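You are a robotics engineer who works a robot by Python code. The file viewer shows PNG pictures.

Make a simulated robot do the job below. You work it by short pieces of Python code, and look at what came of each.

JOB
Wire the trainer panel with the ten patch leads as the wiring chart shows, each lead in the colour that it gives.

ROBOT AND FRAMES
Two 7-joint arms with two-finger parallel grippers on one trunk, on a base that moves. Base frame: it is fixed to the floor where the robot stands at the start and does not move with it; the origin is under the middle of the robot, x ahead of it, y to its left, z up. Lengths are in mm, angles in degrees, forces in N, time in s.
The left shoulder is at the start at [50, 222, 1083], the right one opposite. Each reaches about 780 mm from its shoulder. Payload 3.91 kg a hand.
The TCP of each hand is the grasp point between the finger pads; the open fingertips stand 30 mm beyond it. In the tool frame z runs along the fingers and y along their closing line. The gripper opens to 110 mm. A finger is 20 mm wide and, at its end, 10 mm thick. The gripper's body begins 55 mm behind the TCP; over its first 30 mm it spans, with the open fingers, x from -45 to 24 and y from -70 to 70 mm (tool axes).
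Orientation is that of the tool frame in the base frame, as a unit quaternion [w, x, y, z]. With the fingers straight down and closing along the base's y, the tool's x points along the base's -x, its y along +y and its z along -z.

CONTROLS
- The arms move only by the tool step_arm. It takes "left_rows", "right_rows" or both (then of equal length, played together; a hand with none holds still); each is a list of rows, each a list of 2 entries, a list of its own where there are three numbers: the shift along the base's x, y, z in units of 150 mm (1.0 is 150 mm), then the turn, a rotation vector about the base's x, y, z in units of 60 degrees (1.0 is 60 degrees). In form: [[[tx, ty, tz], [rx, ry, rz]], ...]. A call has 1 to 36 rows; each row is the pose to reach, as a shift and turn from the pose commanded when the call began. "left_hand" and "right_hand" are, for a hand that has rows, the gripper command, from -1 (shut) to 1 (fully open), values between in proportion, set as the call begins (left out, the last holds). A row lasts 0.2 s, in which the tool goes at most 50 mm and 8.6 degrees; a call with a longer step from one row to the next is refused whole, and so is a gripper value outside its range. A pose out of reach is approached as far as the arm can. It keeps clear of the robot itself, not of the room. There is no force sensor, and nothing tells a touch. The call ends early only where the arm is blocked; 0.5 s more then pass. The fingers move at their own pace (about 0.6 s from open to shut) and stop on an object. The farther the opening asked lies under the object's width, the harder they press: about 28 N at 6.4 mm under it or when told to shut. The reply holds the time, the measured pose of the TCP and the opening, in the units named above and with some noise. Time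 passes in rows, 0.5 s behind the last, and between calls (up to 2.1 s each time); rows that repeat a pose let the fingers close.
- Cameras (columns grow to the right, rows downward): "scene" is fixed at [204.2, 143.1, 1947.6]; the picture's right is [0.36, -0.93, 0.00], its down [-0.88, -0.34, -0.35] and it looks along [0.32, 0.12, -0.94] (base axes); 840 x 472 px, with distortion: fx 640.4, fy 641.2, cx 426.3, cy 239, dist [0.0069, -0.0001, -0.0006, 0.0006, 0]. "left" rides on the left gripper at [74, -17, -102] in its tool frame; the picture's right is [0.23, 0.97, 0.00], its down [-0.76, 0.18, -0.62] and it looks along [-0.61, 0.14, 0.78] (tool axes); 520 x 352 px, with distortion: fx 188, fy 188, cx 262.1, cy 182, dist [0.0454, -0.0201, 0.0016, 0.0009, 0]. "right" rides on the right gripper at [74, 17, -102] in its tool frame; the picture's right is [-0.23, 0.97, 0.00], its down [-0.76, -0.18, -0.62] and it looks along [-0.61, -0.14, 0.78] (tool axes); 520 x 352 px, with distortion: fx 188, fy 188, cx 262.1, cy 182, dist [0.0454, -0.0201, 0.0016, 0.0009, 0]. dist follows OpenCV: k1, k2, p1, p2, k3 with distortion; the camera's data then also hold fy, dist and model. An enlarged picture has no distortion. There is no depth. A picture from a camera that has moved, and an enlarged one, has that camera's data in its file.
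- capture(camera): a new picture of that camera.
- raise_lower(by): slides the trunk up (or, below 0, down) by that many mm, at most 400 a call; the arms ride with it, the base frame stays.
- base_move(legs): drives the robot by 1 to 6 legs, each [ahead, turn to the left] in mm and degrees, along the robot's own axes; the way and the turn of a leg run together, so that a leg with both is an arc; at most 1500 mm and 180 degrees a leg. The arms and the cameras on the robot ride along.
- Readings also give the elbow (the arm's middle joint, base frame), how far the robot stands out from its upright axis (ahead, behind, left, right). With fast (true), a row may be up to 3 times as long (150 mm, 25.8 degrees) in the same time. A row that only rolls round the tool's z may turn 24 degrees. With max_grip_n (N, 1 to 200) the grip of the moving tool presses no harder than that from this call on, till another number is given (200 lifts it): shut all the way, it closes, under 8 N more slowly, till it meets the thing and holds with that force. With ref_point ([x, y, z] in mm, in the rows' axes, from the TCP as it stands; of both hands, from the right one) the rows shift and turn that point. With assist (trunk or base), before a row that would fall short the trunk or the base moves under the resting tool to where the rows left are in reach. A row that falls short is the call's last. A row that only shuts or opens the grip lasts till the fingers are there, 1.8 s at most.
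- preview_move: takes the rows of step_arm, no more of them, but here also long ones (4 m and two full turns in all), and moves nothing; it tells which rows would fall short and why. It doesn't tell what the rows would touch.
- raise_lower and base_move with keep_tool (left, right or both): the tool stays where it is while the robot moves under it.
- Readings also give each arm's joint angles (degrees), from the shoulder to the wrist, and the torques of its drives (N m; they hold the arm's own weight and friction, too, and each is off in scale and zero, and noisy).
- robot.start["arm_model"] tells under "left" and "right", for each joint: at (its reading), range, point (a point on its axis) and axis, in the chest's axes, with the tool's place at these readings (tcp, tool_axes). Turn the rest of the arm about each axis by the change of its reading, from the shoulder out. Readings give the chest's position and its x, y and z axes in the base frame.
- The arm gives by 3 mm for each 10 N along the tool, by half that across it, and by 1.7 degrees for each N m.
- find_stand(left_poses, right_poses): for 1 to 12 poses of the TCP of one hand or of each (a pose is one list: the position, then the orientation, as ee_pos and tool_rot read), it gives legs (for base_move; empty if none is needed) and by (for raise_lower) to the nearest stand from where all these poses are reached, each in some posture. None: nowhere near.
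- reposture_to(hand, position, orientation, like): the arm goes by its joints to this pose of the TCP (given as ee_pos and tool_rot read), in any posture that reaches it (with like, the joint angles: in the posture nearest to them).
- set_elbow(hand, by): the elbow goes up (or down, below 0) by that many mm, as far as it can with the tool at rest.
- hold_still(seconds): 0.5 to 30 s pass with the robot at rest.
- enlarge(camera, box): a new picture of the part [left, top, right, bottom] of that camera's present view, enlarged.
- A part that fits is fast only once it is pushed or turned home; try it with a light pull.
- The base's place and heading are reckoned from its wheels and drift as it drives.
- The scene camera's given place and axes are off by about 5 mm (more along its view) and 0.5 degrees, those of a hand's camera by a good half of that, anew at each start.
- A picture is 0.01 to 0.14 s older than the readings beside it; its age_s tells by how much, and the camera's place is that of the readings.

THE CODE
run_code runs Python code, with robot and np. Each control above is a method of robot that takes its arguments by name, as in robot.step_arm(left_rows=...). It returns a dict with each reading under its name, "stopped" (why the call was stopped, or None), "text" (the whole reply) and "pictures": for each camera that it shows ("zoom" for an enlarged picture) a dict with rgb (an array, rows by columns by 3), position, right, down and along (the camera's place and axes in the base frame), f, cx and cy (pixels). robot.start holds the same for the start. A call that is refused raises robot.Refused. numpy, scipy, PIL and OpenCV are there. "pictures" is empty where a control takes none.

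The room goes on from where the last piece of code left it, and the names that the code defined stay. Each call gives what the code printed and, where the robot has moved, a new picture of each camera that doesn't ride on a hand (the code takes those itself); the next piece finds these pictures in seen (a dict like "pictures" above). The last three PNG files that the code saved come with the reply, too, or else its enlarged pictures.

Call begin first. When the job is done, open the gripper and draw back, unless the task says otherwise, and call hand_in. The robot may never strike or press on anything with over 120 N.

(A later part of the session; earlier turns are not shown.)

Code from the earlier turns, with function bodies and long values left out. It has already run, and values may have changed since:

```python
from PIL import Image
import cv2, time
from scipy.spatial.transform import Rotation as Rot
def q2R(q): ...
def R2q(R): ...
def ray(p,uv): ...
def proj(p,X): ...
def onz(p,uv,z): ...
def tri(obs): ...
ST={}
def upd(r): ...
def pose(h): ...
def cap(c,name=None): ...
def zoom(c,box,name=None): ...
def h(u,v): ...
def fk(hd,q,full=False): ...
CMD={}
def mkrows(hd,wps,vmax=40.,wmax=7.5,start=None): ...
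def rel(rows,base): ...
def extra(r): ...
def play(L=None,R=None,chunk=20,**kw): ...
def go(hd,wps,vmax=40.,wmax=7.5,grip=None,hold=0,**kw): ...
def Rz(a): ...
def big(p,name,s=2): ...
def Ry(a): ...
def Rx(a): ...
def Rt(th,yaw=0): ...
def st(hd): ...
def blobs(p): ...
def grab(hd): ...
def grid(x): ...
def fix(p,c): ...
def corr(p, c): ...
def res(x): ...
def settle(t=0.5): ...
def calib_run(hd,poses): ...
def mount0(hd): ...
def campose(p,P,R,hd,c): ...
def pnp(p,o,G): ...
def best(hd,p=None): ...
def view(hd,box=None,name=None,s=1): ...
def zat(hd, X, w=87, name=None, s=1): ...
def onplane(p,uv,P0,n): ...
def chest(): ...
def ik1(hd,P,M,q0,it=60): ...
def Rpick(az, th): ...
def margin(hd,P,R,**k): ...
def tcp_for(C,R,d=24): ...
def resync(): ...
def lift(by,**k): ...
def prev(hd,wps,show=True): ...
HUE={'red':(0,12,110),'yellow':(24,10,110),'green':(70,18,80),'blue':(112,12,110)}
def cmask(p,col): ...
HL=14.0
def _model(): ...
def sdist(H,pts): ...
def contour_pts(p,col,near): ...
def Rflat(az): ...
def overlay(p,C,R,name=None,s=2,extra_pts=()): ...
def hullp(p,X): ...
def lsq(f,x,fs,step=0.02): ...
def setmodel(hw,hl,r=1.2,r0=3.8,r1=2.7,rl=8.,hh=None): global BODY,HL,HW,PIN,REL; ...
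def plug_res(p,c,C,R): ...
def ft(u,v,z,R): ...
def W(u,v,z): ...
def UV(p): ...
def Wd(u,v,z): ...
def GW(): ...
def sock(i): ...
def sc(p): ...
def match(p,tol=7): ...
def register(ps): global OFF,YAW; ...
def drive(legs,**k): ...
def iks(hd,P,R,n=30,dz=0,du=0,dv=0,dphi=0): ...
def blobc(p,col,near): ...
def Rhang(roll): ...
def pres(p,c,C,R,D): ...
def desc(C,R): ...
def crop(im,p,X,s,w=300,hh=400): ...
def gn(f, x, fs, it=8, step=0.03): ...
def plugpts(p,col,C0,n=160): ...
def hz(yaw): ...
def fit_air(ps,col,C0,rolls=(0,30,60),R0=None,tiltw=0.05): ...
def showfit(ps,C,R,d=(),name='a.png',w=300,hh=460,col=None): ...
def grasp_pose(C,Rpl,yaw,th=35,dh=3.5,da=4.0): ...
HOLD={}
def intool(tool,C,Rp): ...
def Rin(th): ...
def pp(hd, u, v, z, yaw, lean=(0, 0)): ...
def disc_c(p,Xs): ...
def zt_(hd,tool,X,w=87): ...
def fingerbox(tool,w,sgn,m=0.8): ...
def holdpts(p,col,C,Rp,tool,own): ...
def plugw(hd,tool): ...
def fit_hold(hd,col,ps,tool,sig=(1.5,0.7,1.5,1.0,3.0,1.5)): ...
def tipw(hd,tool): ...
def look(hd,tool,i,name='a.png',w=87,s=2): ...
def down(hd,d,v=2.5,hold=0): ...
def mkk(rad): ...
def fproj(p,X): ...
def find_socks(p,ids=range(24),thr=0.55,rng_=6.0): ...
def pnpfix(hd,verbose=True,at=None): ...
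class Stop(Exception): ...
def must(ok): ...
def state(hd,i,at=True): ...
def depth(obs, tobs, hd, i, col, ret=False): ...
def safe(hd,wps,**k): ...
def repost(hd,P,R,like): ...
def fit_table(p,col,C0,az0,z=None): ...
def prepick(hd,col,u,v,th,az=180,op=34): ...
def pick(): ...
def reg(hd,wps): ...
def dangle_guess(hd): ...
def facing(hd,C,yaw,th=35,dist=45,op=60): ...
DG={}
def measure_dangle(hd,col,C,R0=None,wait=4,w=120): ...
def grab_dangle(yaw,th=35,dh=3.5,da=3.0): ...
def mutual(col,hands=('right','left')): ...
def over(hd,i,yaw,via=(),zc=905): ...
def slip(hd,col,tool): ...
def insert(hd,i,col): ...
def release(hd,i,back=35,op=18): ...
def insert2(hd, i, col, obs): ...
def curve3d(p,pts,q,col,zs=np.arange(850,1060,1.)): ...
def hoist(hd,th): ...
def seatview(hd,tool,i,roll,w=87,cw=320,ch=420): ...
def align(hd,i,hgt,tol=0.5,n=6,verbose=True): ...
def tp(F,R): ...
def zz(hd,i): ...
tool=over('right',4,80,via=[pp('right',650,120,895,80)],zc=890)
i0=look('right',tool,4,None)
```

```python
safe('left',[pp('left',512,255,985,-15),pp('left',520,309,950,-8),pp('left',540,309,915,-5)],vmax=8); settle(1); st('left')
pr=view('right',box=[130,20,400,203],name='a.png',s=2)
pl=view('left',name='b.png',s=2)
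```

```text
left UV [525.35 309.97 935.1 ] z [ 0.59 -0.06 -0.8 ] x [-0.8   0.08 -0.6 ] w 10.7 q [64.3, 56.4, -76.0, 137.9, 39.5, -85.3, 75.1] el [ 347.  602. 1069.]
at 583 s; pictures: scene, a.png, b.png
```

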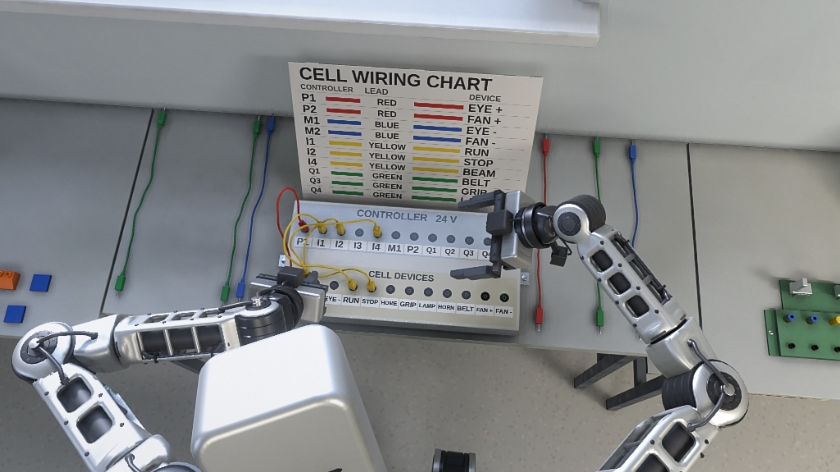

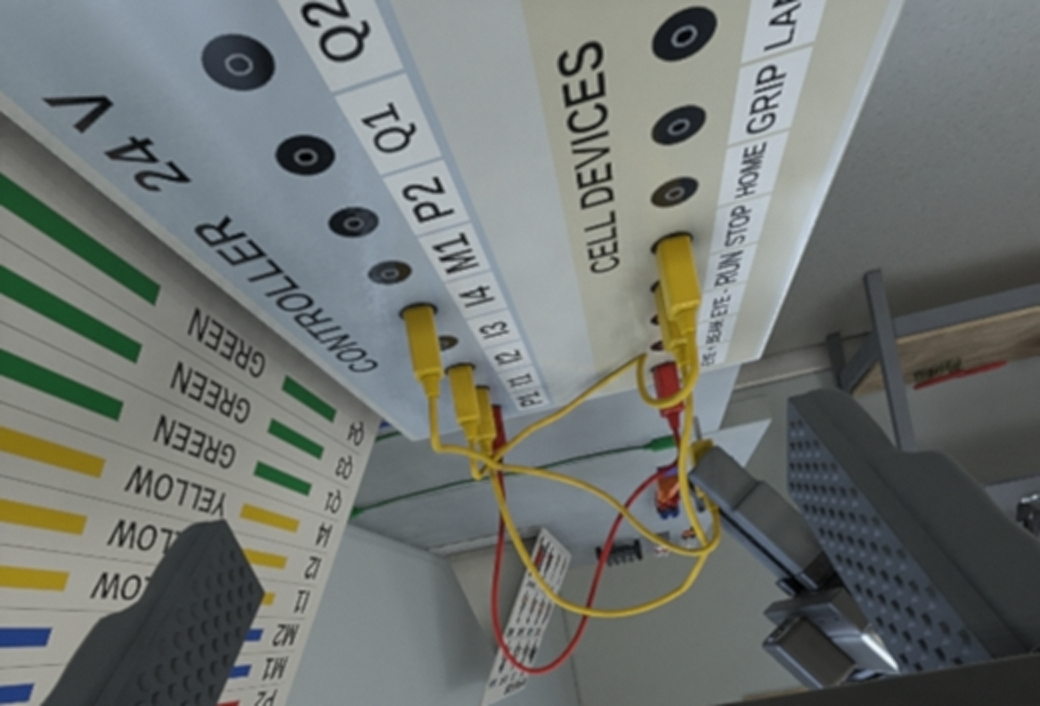

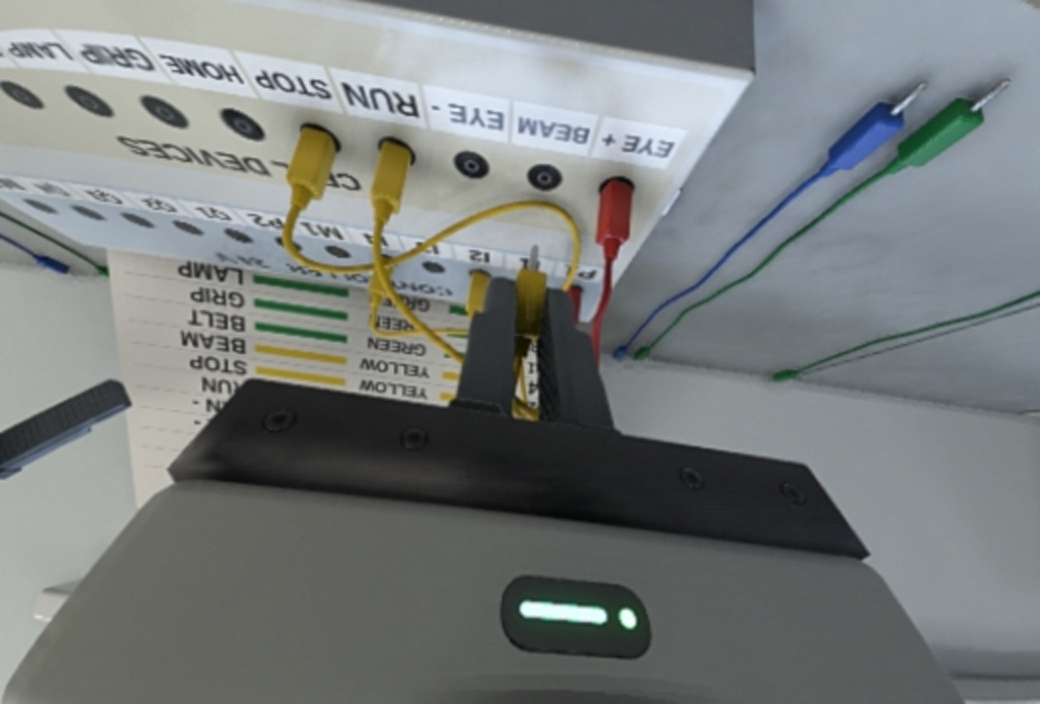

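```python
tool=over('left',13,-3,zc=895)
```

```text
left UV [533.18 308.63 899.  ] z [ 0.6  -0.03 -0.8 ] x [-0.8   0.04 -0.6 ] w 10.7 q [59.7, 54.4, -78.8, 134.2, 32.3, -83.4, 77.6] el [ 345.  596. 1050.]
pnp left [[12, 13, 14, 15, 16, 17, 18], [3, 4, 12, 13, 14, 15], [13]] [-0.64 -0.01 -0.58 -0.14 -0.   -0.08] rms 0.21
  err [[1.04, 0.4, -1.4], [0.06, 0.24, -0.31]] tilt [ 0.18 -0.05]
at 586 s; pictures: scene, a.png
```

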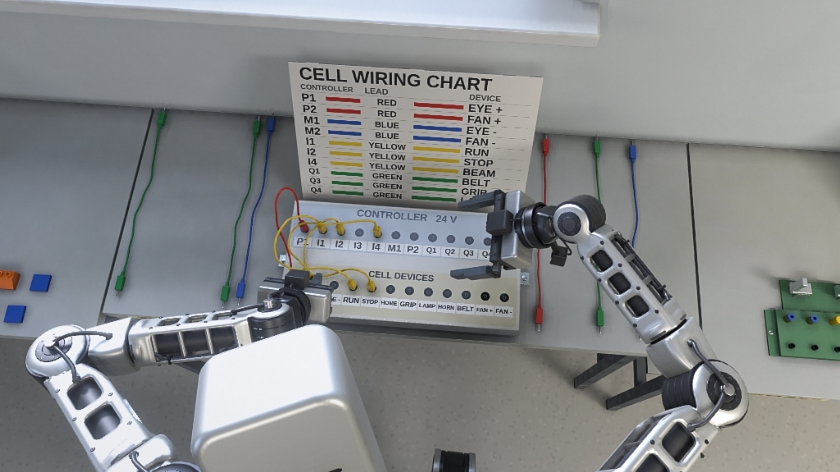

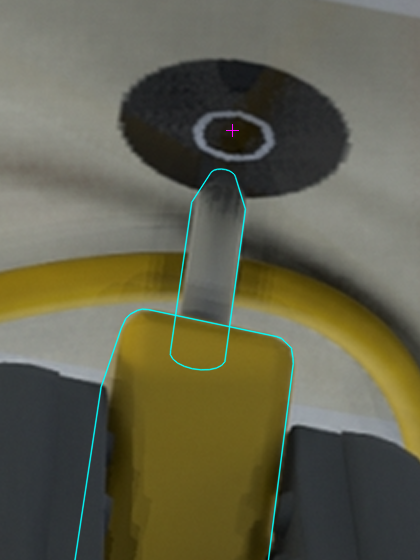

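```python
d=insert('left',13,'yellow')
```

```text
tip-sock [-0.13 -0.24  3.85] tool-cmd [-1.11 -0.52 -0.73]
tip-sock [-0.02 -0.02 -2.97] tool-cmd [-0.91 -0.32  0.32]
   cmd depth 4.0 slip -0.65
tip-sock [ 0.02 -0.07 -8.11] tool-cmd [-0.99 -0.39  2.16]
   cmd depth 11 slip -0.56
tip-sock [  0.07  -0.08 -13.57] tool-cmd [-1.22 -0.38  2.61]
   cmd depth 17 slip -0.47
tip-sock [  0.09  -0.04 -13.75] tool-cmd [-1.31 -0.32  4.4 ]
   cmd depth 19 slip -0.62
tip-sock [ -0.01  -0.04 -13.73] tool-cmd [-0.69 -0.28 -1.88]
   cmd depth 12.5 slip 0.55
tip-sock [  0.13  -0.07 -13.81] tool-cmd [-0.92 -0.32  2.94]
   cmd depth 17.5 slip 0.51
depths 13.57 13.75 pull 13.73 reseat 13.81
at 594 s; pictures: scene, a.png
```

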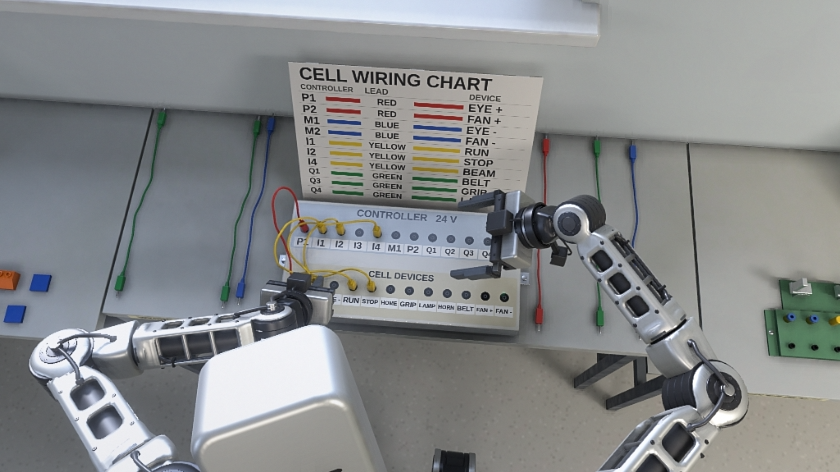

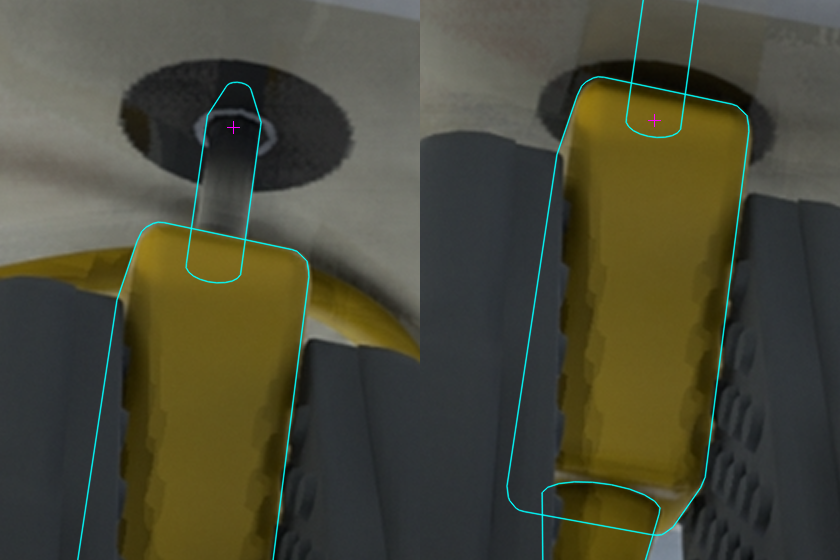

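```python
release('left',13,back=12,op=17)
P,R=CMD['left']; safe('left',[(P+Wd(-25,1,2),R),ft(490,315,885,Rt(25,-8))],vmax=10); st('left')
go('left',[CMD['left']],grip=70,hold=2); settle()
tl=pnpfix('left',at=GW()[14])
Image.fromarray(np.hstack([seatview('left',tl,i,r,100,260,460) for i,r in((16,-8),(15,-15),(13,-3),(12,-15))])).save('a.png')
safe('left',[ft(470,420,960,Rt(15,-15))],grip=110); settle(); pl=view('left',name='b.png',s=2)
pS=sc(zoom('scene',[240,170,400,310],'c.png'))
```

```text
left UV [479.06 316.97 911.7 ] z [ 0.42 -0.06 -0.91] x [-0.9   0.13 -0.42] w 17.2 q [61.7, 58.6, -75.7, 140.7, 49.2, -87.3, 72.9] el [ 334.  608. 1064.]
pnp left [[12, 13, 14, 16, 17, 18], [1, 2, 3, 6, 7, 12, 13, 14, 16, 17], [13, 14]] [-0.61 -0.19 -0.64 -0.07  0.09 -0.02] rms 0.2
at 602 s; pictures: scene, a.png, b.png, c.png
```

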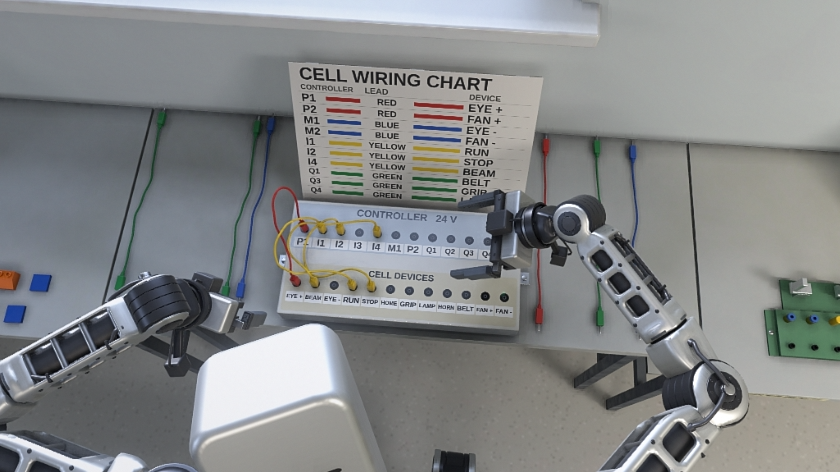

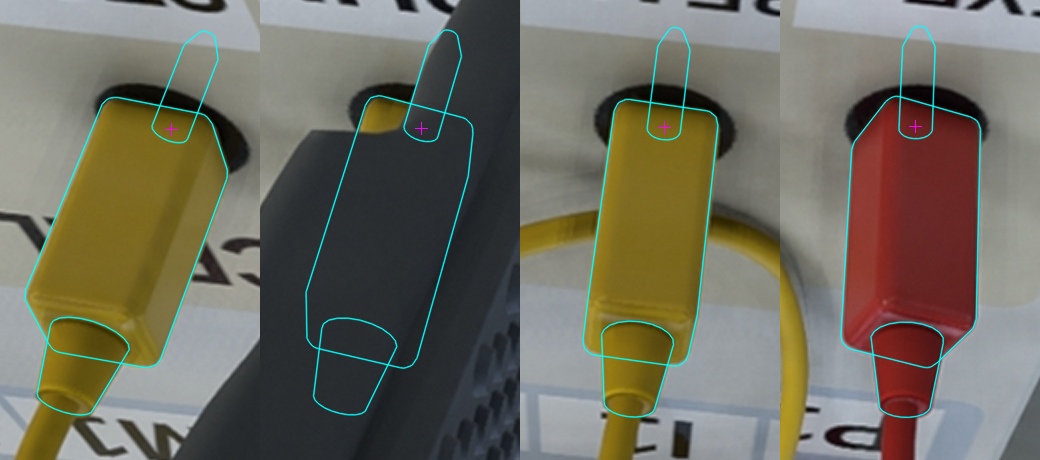

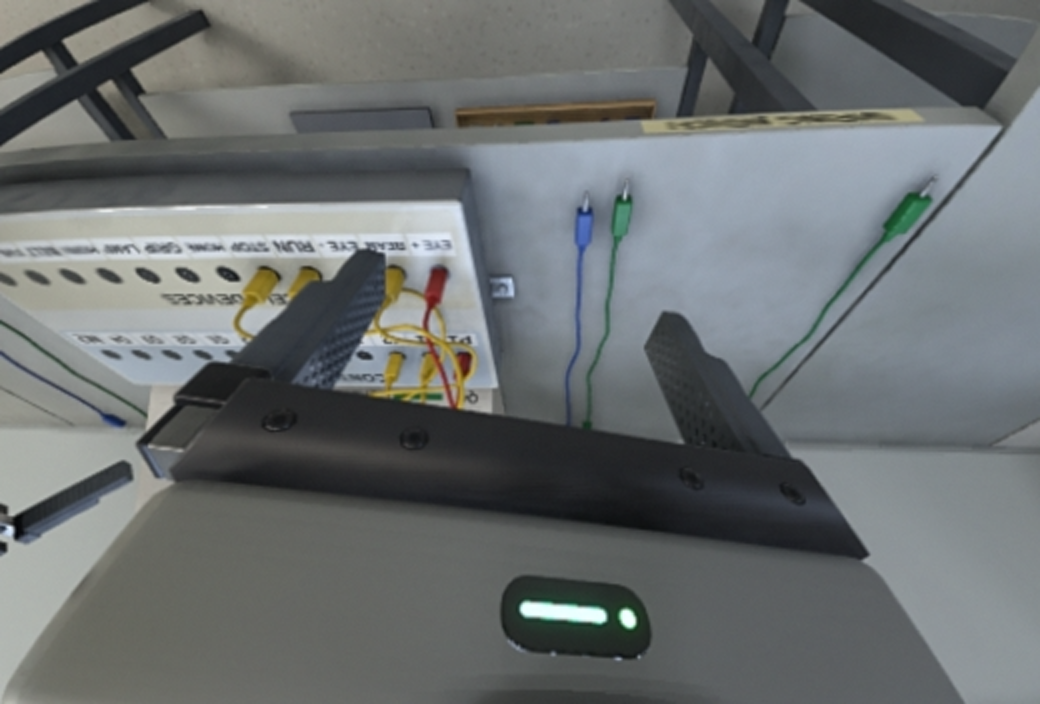

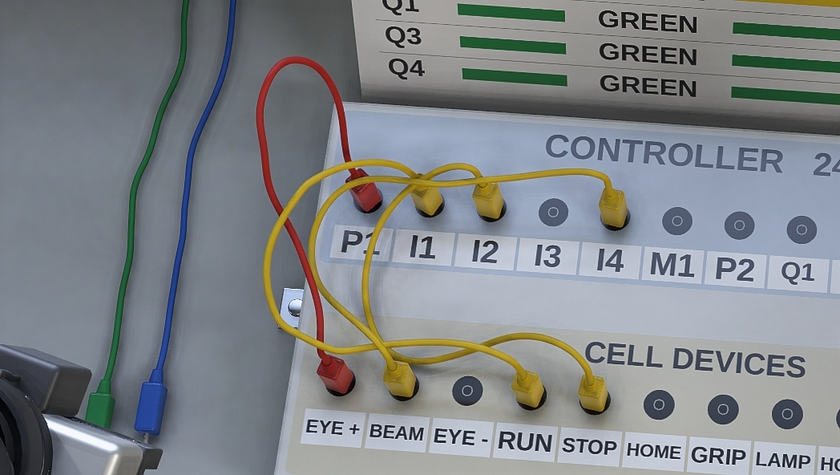

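```python
p=view('left',box=[310,20,470,128]); Image.fromarray(p['rgb'][::-1,::-1]).save('b.png')
safe('right',[ft(540,-50,1000,Rt(30,50))],grip=60)
safe('left',[ft(480,480,960,Rt(10,0))])
drive([[55,0]])
prepick('left','blue',536,453,55,op=20)
```

```text
base [ 176.39  147.29 1143.4 ] -1.7038129301436022
[534.96 453.45 806.76] 180.27585205437313 0.9479768786127167
left UV [551.56 453.56 856.6 ] z [-0.57  0.   -0.82] x [-0.82  0.    0.57] w 20.1 q [70.5, 54.4, -86.4, 85.6, 98.8, -106.2, 34.4] el [ 418.  593. 1084.]
at 611 s; pictures: scene, b.png, a.png
```

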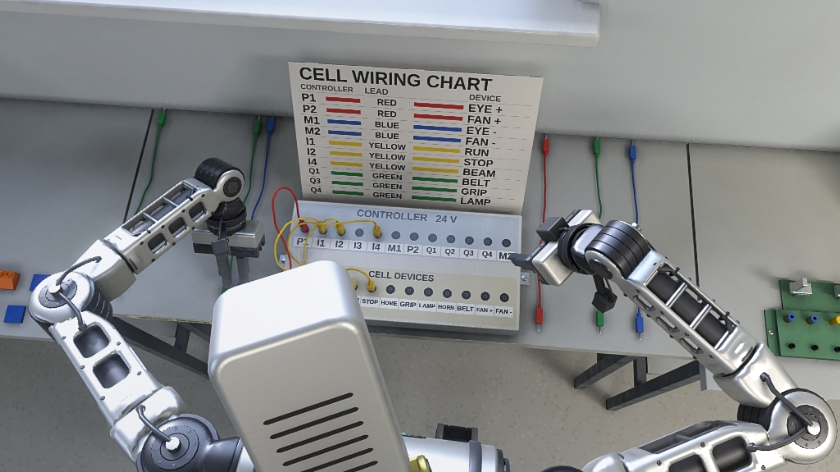

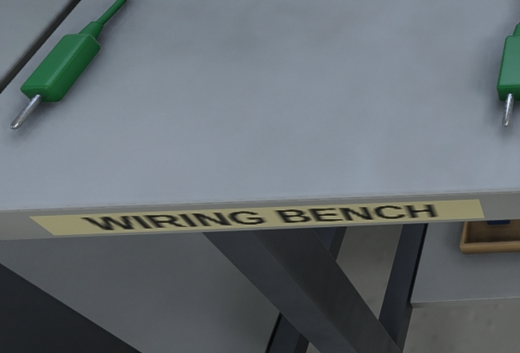

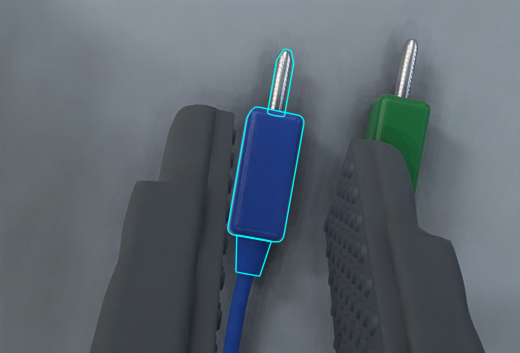

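```python
pick(); hoist('left',55)
drive([[-55,0]])
reg('right',[ft(580,30,930,Rt(15,20)),ft(570,50,930,Rt(30,45))])
safe('right',[ft(570,0,940,Rt(35,60))])
safe('left',[ft(590,453,1335,Rt(55,-25)),ft(585,120,1335,Rt(55,-40)),ft(565,120,1210,Rt(55,-40))],vmax=16,wmax=3); st('left')
Ce=dangle_guess('left'); facing('right',Ce,60); st('right')
measure_dangle('right','blue',Ce)
```

```text
before closing [-0.37 -0.   30.15] 0.5219644504161067 0.7716049382716049
width 11.0
base [ 121.24  148.53 1142.9 ] -1.803812930143602
register [12, 13] [ 0.22 -0.37 -0.02] 0.22 OFF [-0.27  0.66  0.  ] YAW 16.18
left UV [ 547.23  138.4  1227.1 ] z [ 0.63 -0.52 -0.57] x [-0.44  0.37 -0.82] w 10.9 q [104.7, 31.2, -64.8, 116.6, 73.9, -77.7, 51.4] el [ 438.  501. 1217.]
right UV [565.81  40.96 964.6 ] z [ 0.29  0.49 -0.82] x [-0.41 -0.71 -0.57] w 59.9 q [79.3, 50.8, -81.8, 115.3, 82.1, -57.8, 2.8] el [ 357. -298. 1107.]
swing mm 0.031571745864131105
C [596.82 109.67 937.88] axis [ 0.01  0.11 -0.99] roll 57.2 (0.91, 0.73) [ 0.81 -2.02 -0.58]
at 648 s; pictures: scene, a.png
```

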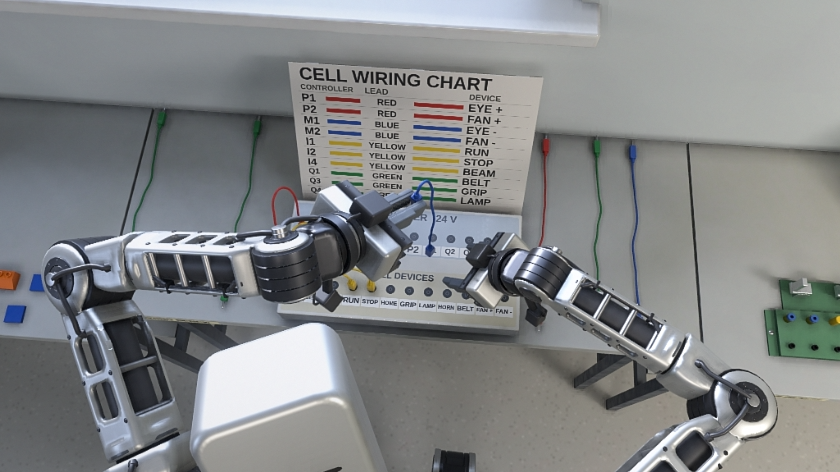

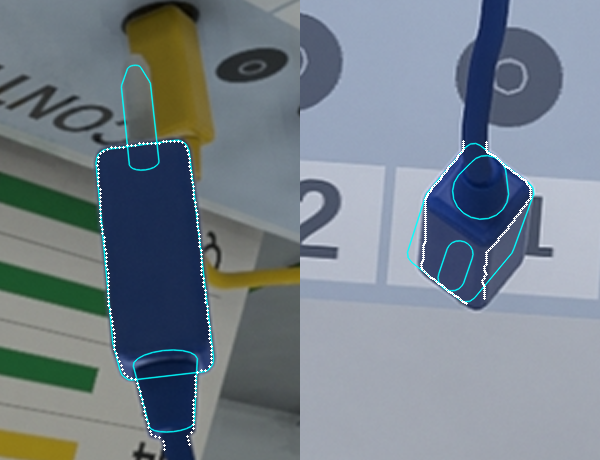

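```python
ps_=sc(zat('scene',DG['C'],w=140)); u,v=proj(ps_,DG['C'])[0].astype(int)
hsv=cv2.cvtColor(cv2.GaussianBlur(ps_['rgb'],(0,0),0.7),cv2.COLOR_RGB2HSV)
print(hsv[v+15,u-35:u+45:4].tolist()); print(hsv[v-75,u-10:u+60:6].tolist())
```

```text
[[108, 47, 180], [111, 27, 200], [110, 26, 198], [111, 26, 199], [111, 30, 202], [113, 115, 109], [113, 121, 105], [113, 120, 104], [113, 119, 103], [113, 119, 105], [113, 120, 104], [114, 119, 103], [113, 130, 98], [112, 109, 101], [112, 79, 116], [112, 78, 114], [113, 82, 115], [112, 81, 114], [110, 71, 101], [111, 68, 98]]
[[109, 48, 192], [109, 47, 191], [109, 66, 120], [112, 145, 95], [111, 184, 90], [110, 130, 92], [110, 70, 110], [110, 72, 110], [110, 70, 110], [110, 71, 112], [111, 69, 111], [109, 47, 191]]
at 648 s; pictures: 1297_zoom.png
```

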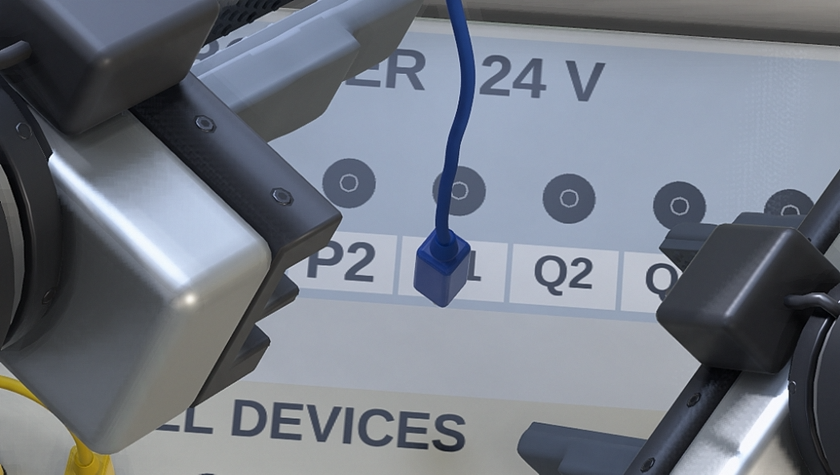

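```python
def cmask(p,col):
    hsv=cv2.cvtColor(cv2.GaussianBlur(p['rgb'],(0,0),0.7),cv2.COLOR_RGB2HSV).astype(int); h0,dh,sm=HUE[col]
    if 'hand' not in p: sm={'blue':75,'green':55}.get(col,sm)
    d=np.abs((hsv[...,0]-h0+90)%180-90)
    return ((d<=dh)&(hsv[...,1]>sm)&(hsv[...,2]>25)).astype(np.uint8)
measure_dangle('right','blue',DG['C'],wait=0.5)
```

```text
swing mm 0.01746745419177077
C [596.91 109.86 937.87] axis [-0.04  0.04 -1.  ] roll 57.1 (0.37, 0.92) [ 0.57 -2.91 -0.8 ]
at 649 s; pictures: scene, a.png
```

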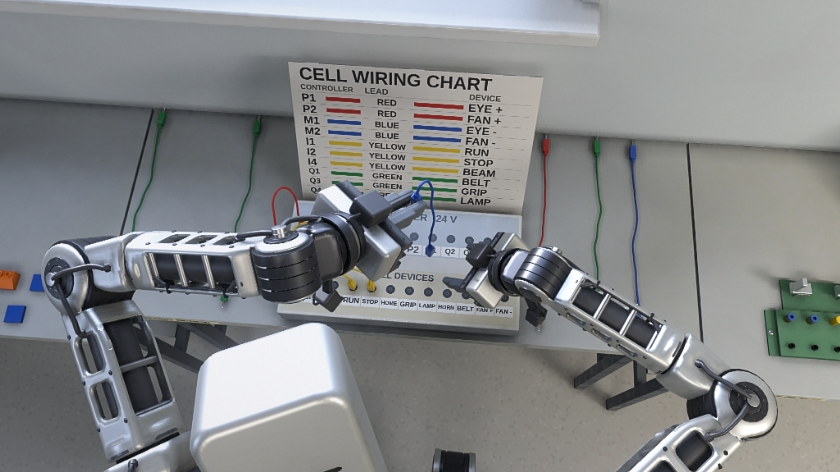

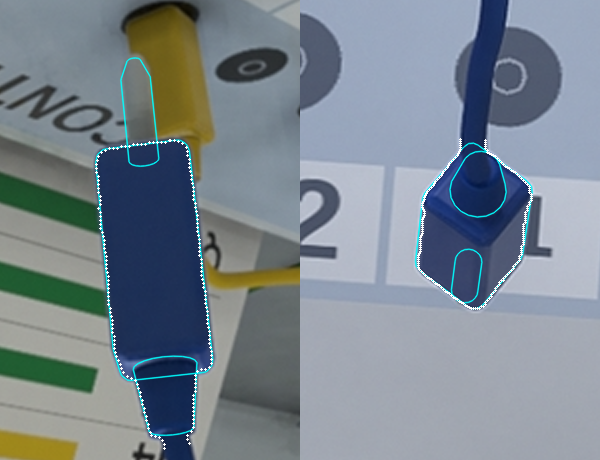

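```python
grab_dangle(57,dh=2.8)
safe('left',[pp('left',570,130,1100,-38)],vmax=20)
safe('right',[pp('right',615,5,910,55)],vmax=15)
safe('left',[pp('left',585,100,1000,-33),pp('left',585,98,912,-33)],vmax=20); st('left')
mutual('blue')
```

```text
C [596.64 108.21 938.16] axis [-0.04  0.03 -1.  ] roll 53.3 (0.8, 0.81) [ 0.19 -1.51 -0.41]
width 11.0
left UV [564.65 113.04 927.9 ] z [ 0.69 -0.45 -0.57] x [-0.48  0.31 -0.82] w 10.9 q [68.7, 28.2, -91.7, 119.6, 16.3, -65.7, 72.8] el [ 434.  483. 1051.]
pnp left [[3, 4, 5, 6, 7, 17, 18, 19, 20, 21, 22], [6, 7, 8, 9, 10, 11, 21], [7, 8, 9, 10]] [ 0.3  -0.17  0.37  0.05 -0.01 -0.12] rms 0.19
pnp right [[6, 7, 8, 9, 10, 11, 17, 18, 19, 20, 21, 22], [3, 4, 5, 6, 7, 8, 9, 10, 11, 21], [7, 8, 9, 10]] [ 0.06  0.14  0.48 -0.2   0.4   0.1 ] rms 0.21
hold right n [84, 52] dx [ 1.64  0.55 -4.03  0.02  1.79  0.39] inl 0.62
    [ 2.21  1.15 22.7 ]
hold left n [78, 213] dx [-0.24 -0.04  0.4  -0.98  0.99 -0.43] inl 0.94
    [-0.61  0.46 30.55]
at 662 s; pictures: scene, a.png
```

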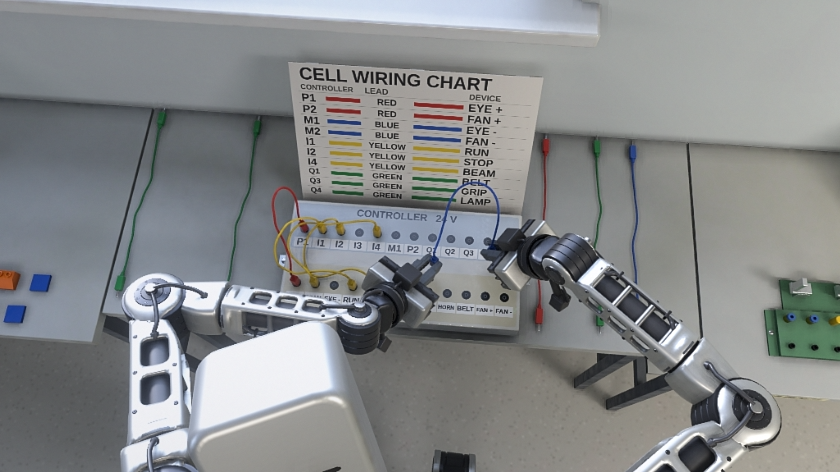

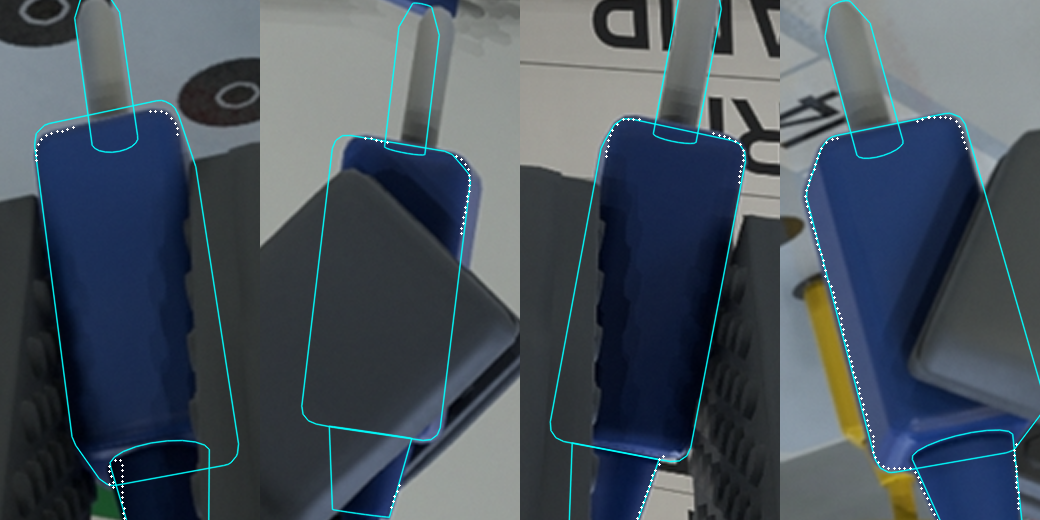

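```python
HUE['blue']=(113,10,68)
HOLD['right']=(HOLD['right'][0]+[-0.5,-0.2,1.0],Rin(35))
mutual('blue')
```

```text
pnp left [[3, 4, 5, 6, 7, 17, 18, 19, 20, 21, 22], [6, 7, 8, 9, 10, 11, 21], [7, 8, 9, 10]] [ 0.27 -0.16  0.38  0.04  0.01 -0.11] rms 0.18
pnp right [[6, 7, 8, 9, 10, 11, 17, 18, 19, 20, 21, 22], [3, 4, 5, 6, 7, 8, 9, 10, 11, 21], [7, 8, 9, 10]] [ 0.06  0.12  0.49 -0.21  0.4   0.09] rms 0.21
hold right n [66, 91] dx [-0.36 -0.04 -0.55 -0.03  2.33  0.06] inl 0.78
    [ 1.35  0.91 23.15]
hold left n [81, 211] dx [ 0.02  0.11  0.17 -0.06 -0.73  0.07] inl 0.95
    [-0.58  0.57 30.71]
at 663 s; pictures: scene, a.png
```

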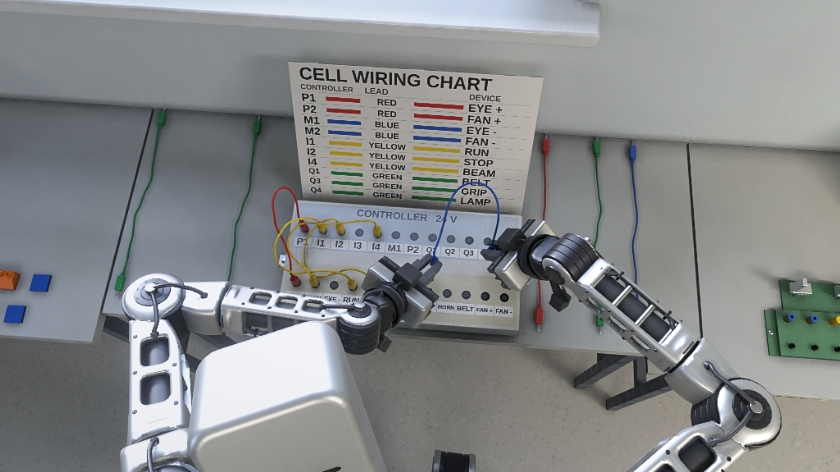

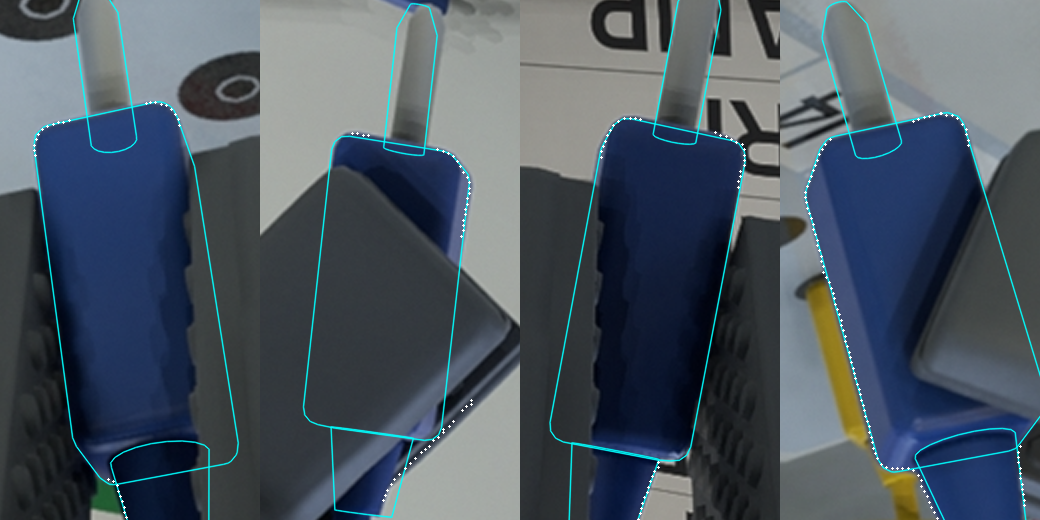

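```python
def pinpts(p,C,Rp):
    g=cv2.GaussianBlur(p['rgb'].astype(np.float32),(0,0),0.7); a=Rp.apply([0,0,1]); out=[]
    for z0,z1 in((HL+3,HL+7),(HL+7,HL+11)):
        zs=np.linspace(z0,z1,12); X=C+zs[:,None]*a; v=X.mean(0)-p['position']; n=np.cross(a,v); n/=np.linalg.norm(n)
        s=np.arange(-3.6,3.601,0.05); U_,V_=fproj(p,X[:,None,:]+s[None,:,None]*n)
        if V_.min()<1 or U_.min()<1 or U_.max()>g.shape[1]-2: continue
        pr_=cv2.remap(g,U_.astype(np.float32),V_.astype(np.float32),cv2.INTER_LINEAR)
        gr=np.median(np.linalg.norm(np.gradient(pr_,axis=1),axis=2),0); k=39; sc_=np.sqrt(gr[:-2*k]*gr[2*k:]); cs=s[k:-k]
        sc_=np.where(np.abs(cs)<1.3,sc_,0); j=sc_.argmax()
        if sc_[j]>0.8: out.append(((z0+z1)/2,proj(p,X.mean(0)+cs[j]*n)[0],round(float(cs[j]),2)))
    return out
def fit_hold(hd,col,ps,tool,sig=(1.5,0.7,1.5,1.0,3.0,1.5)):
    c0,Rp0=HOLD[hd]; cur=(c0,Rp0)
    for it in range(3):
        C,Rp=tool[0]+tool[1].apply(cur[0]),tool[1]*cur[1]
        cs=[holdpts(p,col,C,Rp,tool,p.get('hand')==hd) for p in ps]; Ds=[np.linalg.norm(C-p['position']) for p in ps]
        pins=[pinpts(p,C,Rp) if it>0 else [] for p in ps]
        def g(x): return c0+x[:3],Rot.from_rotvec(np.radians(x[3:6]))*Rp0
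        def f(x):
            c,r=g(x); C,Rp=tool[0]+tool[1].apply(c),tool[1]*r; out=[pres(p,cc,C,Rp,D) for p,cc,D in zip(ps,cs,Ds) if len(cc)]
            for p,pl_,D in zip(ps,pins,Ds):
                for z,uv,_ in pl_:
                    A,B=proj(p,C+Rp.apply([[0,0,z-2],[0,0,z+2]])); t=(B-A)/np.linalg.norm(B-A); out.append(np.full(20,((uv-A)@[t[1],-t[0]])*D/p['f']))
            return np.concatenate(out),x*0.6/np.array(sig)
        x,cost,inl=gn(f,np.zeros(6),(1.0,0.4,0.2)); cur=g(x)
    print('hold',hd,'n',[len(c) for c in cs],'dx',x,'inl',round(inl,2),'pin',[[t[2] for t in pl_] for pl_ in pins])
    C,Rp=tool[0]+tool[1].apply(cur[0]),tool[1]*cur[1]; ims=[]
    for p,cc in zip(ps,cs):
        im=overlay(p,C,Rp)
        for u,v in cc[::2]: cv2.circle(im,(int(2*u+1),int(2*v+1)),1,(255,255,255),-1)
        ims.append(crop(im,p,C+Rp.apply([0,0,5]),2,240,560))
    return cur,np.hstack(ims)
HUE['blue']=(113,10,78); HOLD['right']=(HOLD['right'][0],Rin(35.5))
mutual('blue')
```

```text
pnp left [[3, 4, 5, 6, 7, 17, 18, 19, 20, 21, 22], [6, 7, 8, 9, 10, 11, 21], [7, 8, 9, 10]] [ 0.25 -0.21  0.38  0.06  0.01 -0.15] rms 0.18
pnp right [[6, 7, 8, 9, 10, 11, 17, 18, 19, 20, 21, 22], [3, 4, 5, 6, 7, 8, 9, 10, 11, 21], [7, 8, 9, 10]] [ 0.07  0.11  0.45 -0.2   0.41  0.1 ] rms 0.21
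hold right n [83, 62] dx [ 0.22  0.11 -0.19  0.24 -0.6   0.31] inl 0.88 pin [[-0.0, -0.05], [-0.05, -0.05]]
    [ 1.58  1.02 22.96]
hold left n [80, 213] dx [-0.05  0.   -0.01 -0.4   0.18 -0.26] inl 0.92 pin [[-0.2, 0.1], [0.35, -0.1]]
    [-0.63  0.57 30.71]
at 664 s; pictures: scene, a.png
```

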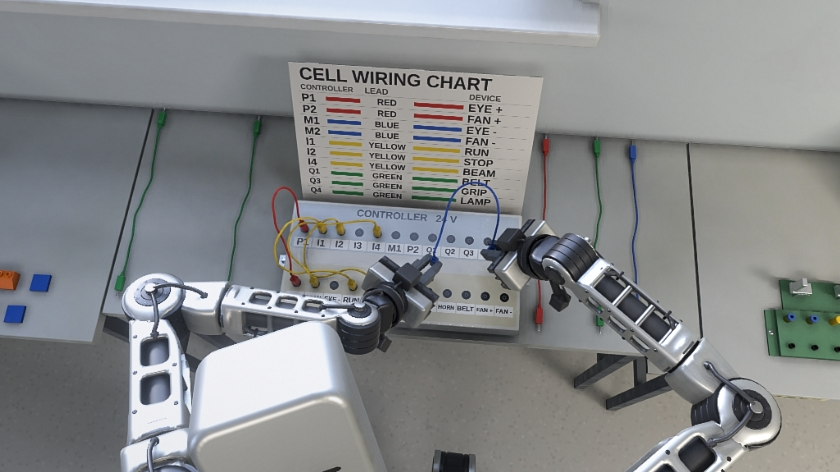

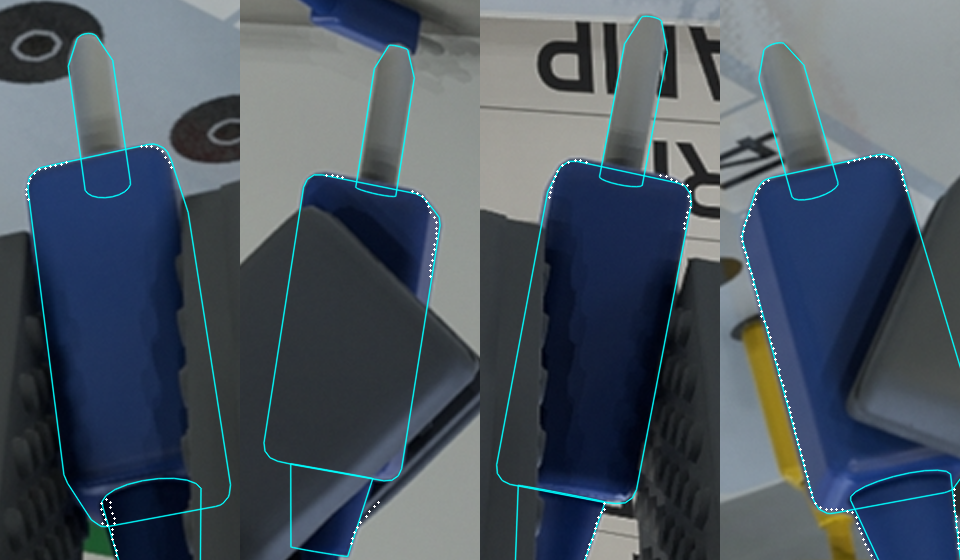

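```python
safe('left',[pp('left',505,110,925,-35),pp('left',500,205,930,-38)],vmax=15)
tool=over('right',5,80,via=[pp('right',650,90,895,80)],zc=890)
i0=look('right',tool,5,None)
d=insert('right',5,'blue')
Image.fromarray(np.hstack([i0,np.array(Image.open('a.png'))])).save('a.png')
```

```text
left hand would fall short: row 5, 6 (row 5: joint 4 at its end (1 is at the shoulder); short by 22.0 mm and 1.0 degrees; the last pose is in reach with the trunk moved by 50.0 mm; with assist the robot looks for a place from which the rows are in reach)
Traceback (most recent call last):
  File "code99", line 2, in <module>
    safe('left',[pp('left',505,110,925,-35),pp('left',500,205,930,-38)],vmax=15)
    ~~~~^^^^^^^^^^^^^^^^^^^^^^^^^^^^^^^^^^^^^^^^^^^^^^^^^^^^^^^^^^^^^^^^^^^^^^^^
  File "code52", line 4, in safe
    if 'every row is in reach' not in r['text']: print(r['text']); raise Stop('preview')
                                                                   ^^^^^^^^^^^^^^^^^^^^^
Stop: preview
at 664 s; pictures: scene
```

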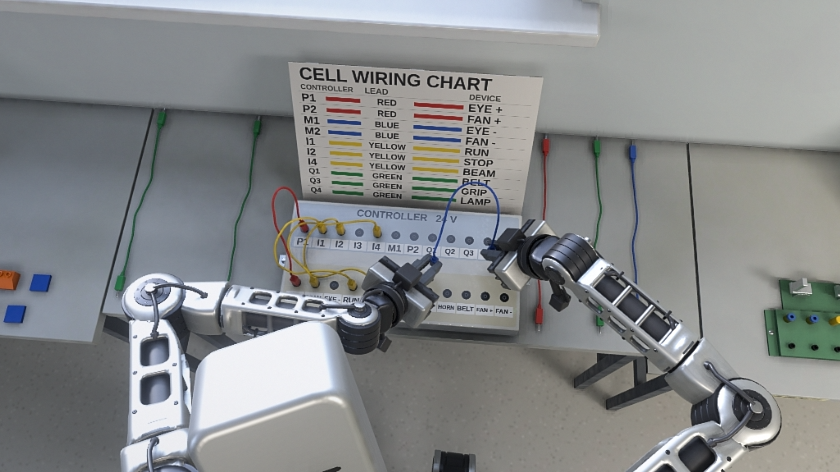

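```python
lift(70,keep_tool='both'); st('left'); st('right'); print(ST['chest position'])
safe('left',[pp('left',505,110,925,-35),pp('left',502,200,925,-38)],vmax=15)
prev('left',[pp('left',515,275,890,-10),pp('left',548,275,885,-3),pp('left',548,275,855,-3),pp('left',520,275,865,-3)])
tool=over('right',5,80,via=[pp('right',650,90,895,80)],zc=890)
i0=look('right',tool,5,None)
d=insert('right',5,'blue')
Image.fromarray(np.hstack([i0,np.array(Image.open('a.png'))])).save('a.png')
```

```text
left UV [564.43 113.   928.4 ] z [ 0.69 -0.45 -0.58] x [-0.48  0.31 -0.82] w 10.9 q [61.9, 27.3, -96.5, 112.9, 5.8, -59.6, 76.6] el [ 419.  480. 1085.]
right UV [607.87  -8.21 931.5 ] z [ 0.33  0.47 -0.82] x [-0.47 -0.67 -0.57] w 11.0 q [68.5, 51.0, -86.1, 101.1, 78.9, -45.6, -8.1] el [ 347. -296. 1143.]
[73.4, 177.0, 1215.3]
every row is in reach
right UV [650.55 163.6  898.1 ] z [ 0.1   0.57 -0.82] x [-0.14 -0.81 -0.58] w 11.0 q [67.9, 16.0, -84.9, 66.4, 92.9, -51.5, -40.1] el [ 434. -147. 1107.]
pnp right [[5, 6, 7, 16, 17], [5, 6], [5]] [-0.28  1.21 -0.37 -0.21  0.21 -0.15] rms 0.19
  err [[1.0, -1.79, -2.11], [-0.14, 0.46, -0.3]] tilt [ 0.17 -0.09]
tip-sock [ 0.14 -0.47  3.82] tool-cmd [-0.84  1.43 -0.05]
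tip-sock [-0.05  0.33 -2.65] tool-cmd [-0.81  1.97  1.24]
   cmd depth 4.0 slip 0.06
tip-sock [-0.12  0.32 -8.22] tool-cmd [-0.92  1.91  2.66]
   cmd depth 11 slip 0.29
tip-sock [ -0.1    0.35 -12.44] tool-cmd [-0.87  1.82  4.41]
   cmd depth 17 slip 0.12
tip-sock [ -0.16   0.48 -13.95] tool-cmd [-0.89  1.87  4.88]
   cmd depth 19 slip 1.61
tip-sock [ -0.2    0.5  -13.85] tool-cmd [-1.02  2.13 -1.47]
   cmd depth 12.5 slip 1.67
tip-sock [ -0.18   0.48 -13.84] tool-cmd [-1.07  1.96  3.51]
   cmd depth 17.5 slip 1.55
depths 12.44 13.95 pull 13.85 reseat 13.84
at 682 s; pictures: scene, a.png
```

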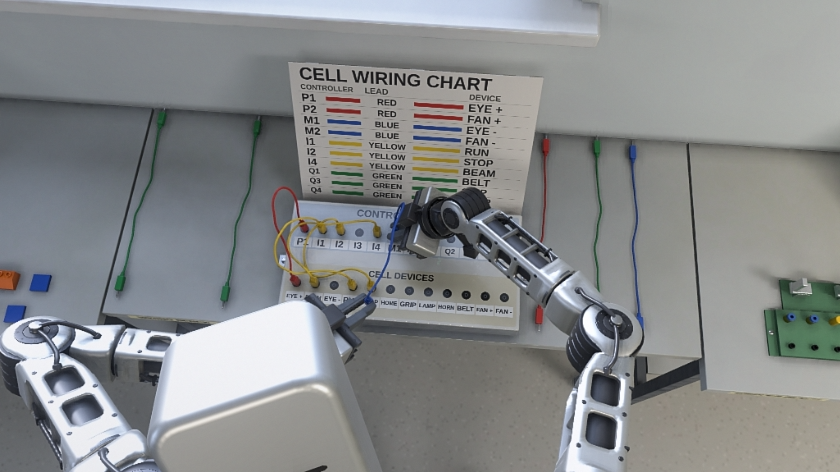

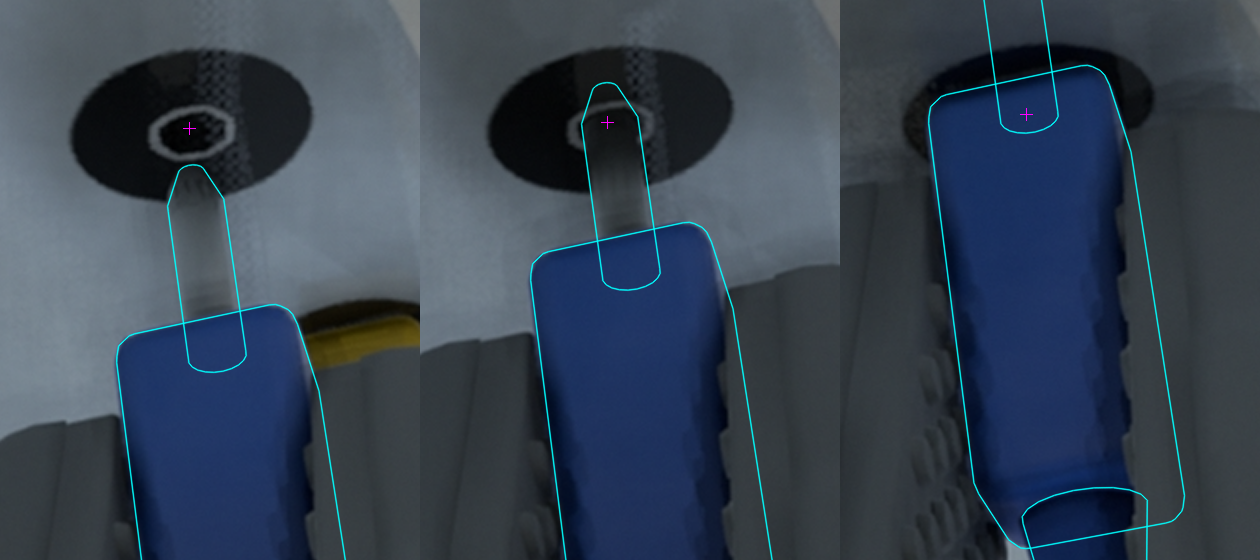

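```python
def backoff(hd,yaw,d=60,up=8):
    P,R=CMD[hd]; safe(hd,[(P-d*hz(yaw)+[0,0,up],R)],vmax=10)
release('right',5,back=10); backoff('right',80,70)
safe('right',[ft(590,60,940,Rt(45,88))],vmax=15); go('right',[CMD['right']],grip=110)
safe('left',[pp('left',510,250,905,-20),pp('left',515,275,885,-3)],vmax=10); settle(); st('left')
pr=view('right',box=[130,20,400,203],name='a.png',s=2)
pl=view('left',box=[130,40,400,223],name='b.png',s=2)
```

```text
left UV [489.41 276.8  900.8 ] z [ 0.82 -0.07 -0.57] x [-0.57  0.04 -0.82] w 10.9 q [45.0, 47.9, -98.2, 132.5, -16.7, -83.7, 95.3] el [ 334.  573. 1064.]
at 691 s; pictures: scene, a.png, b.png
```

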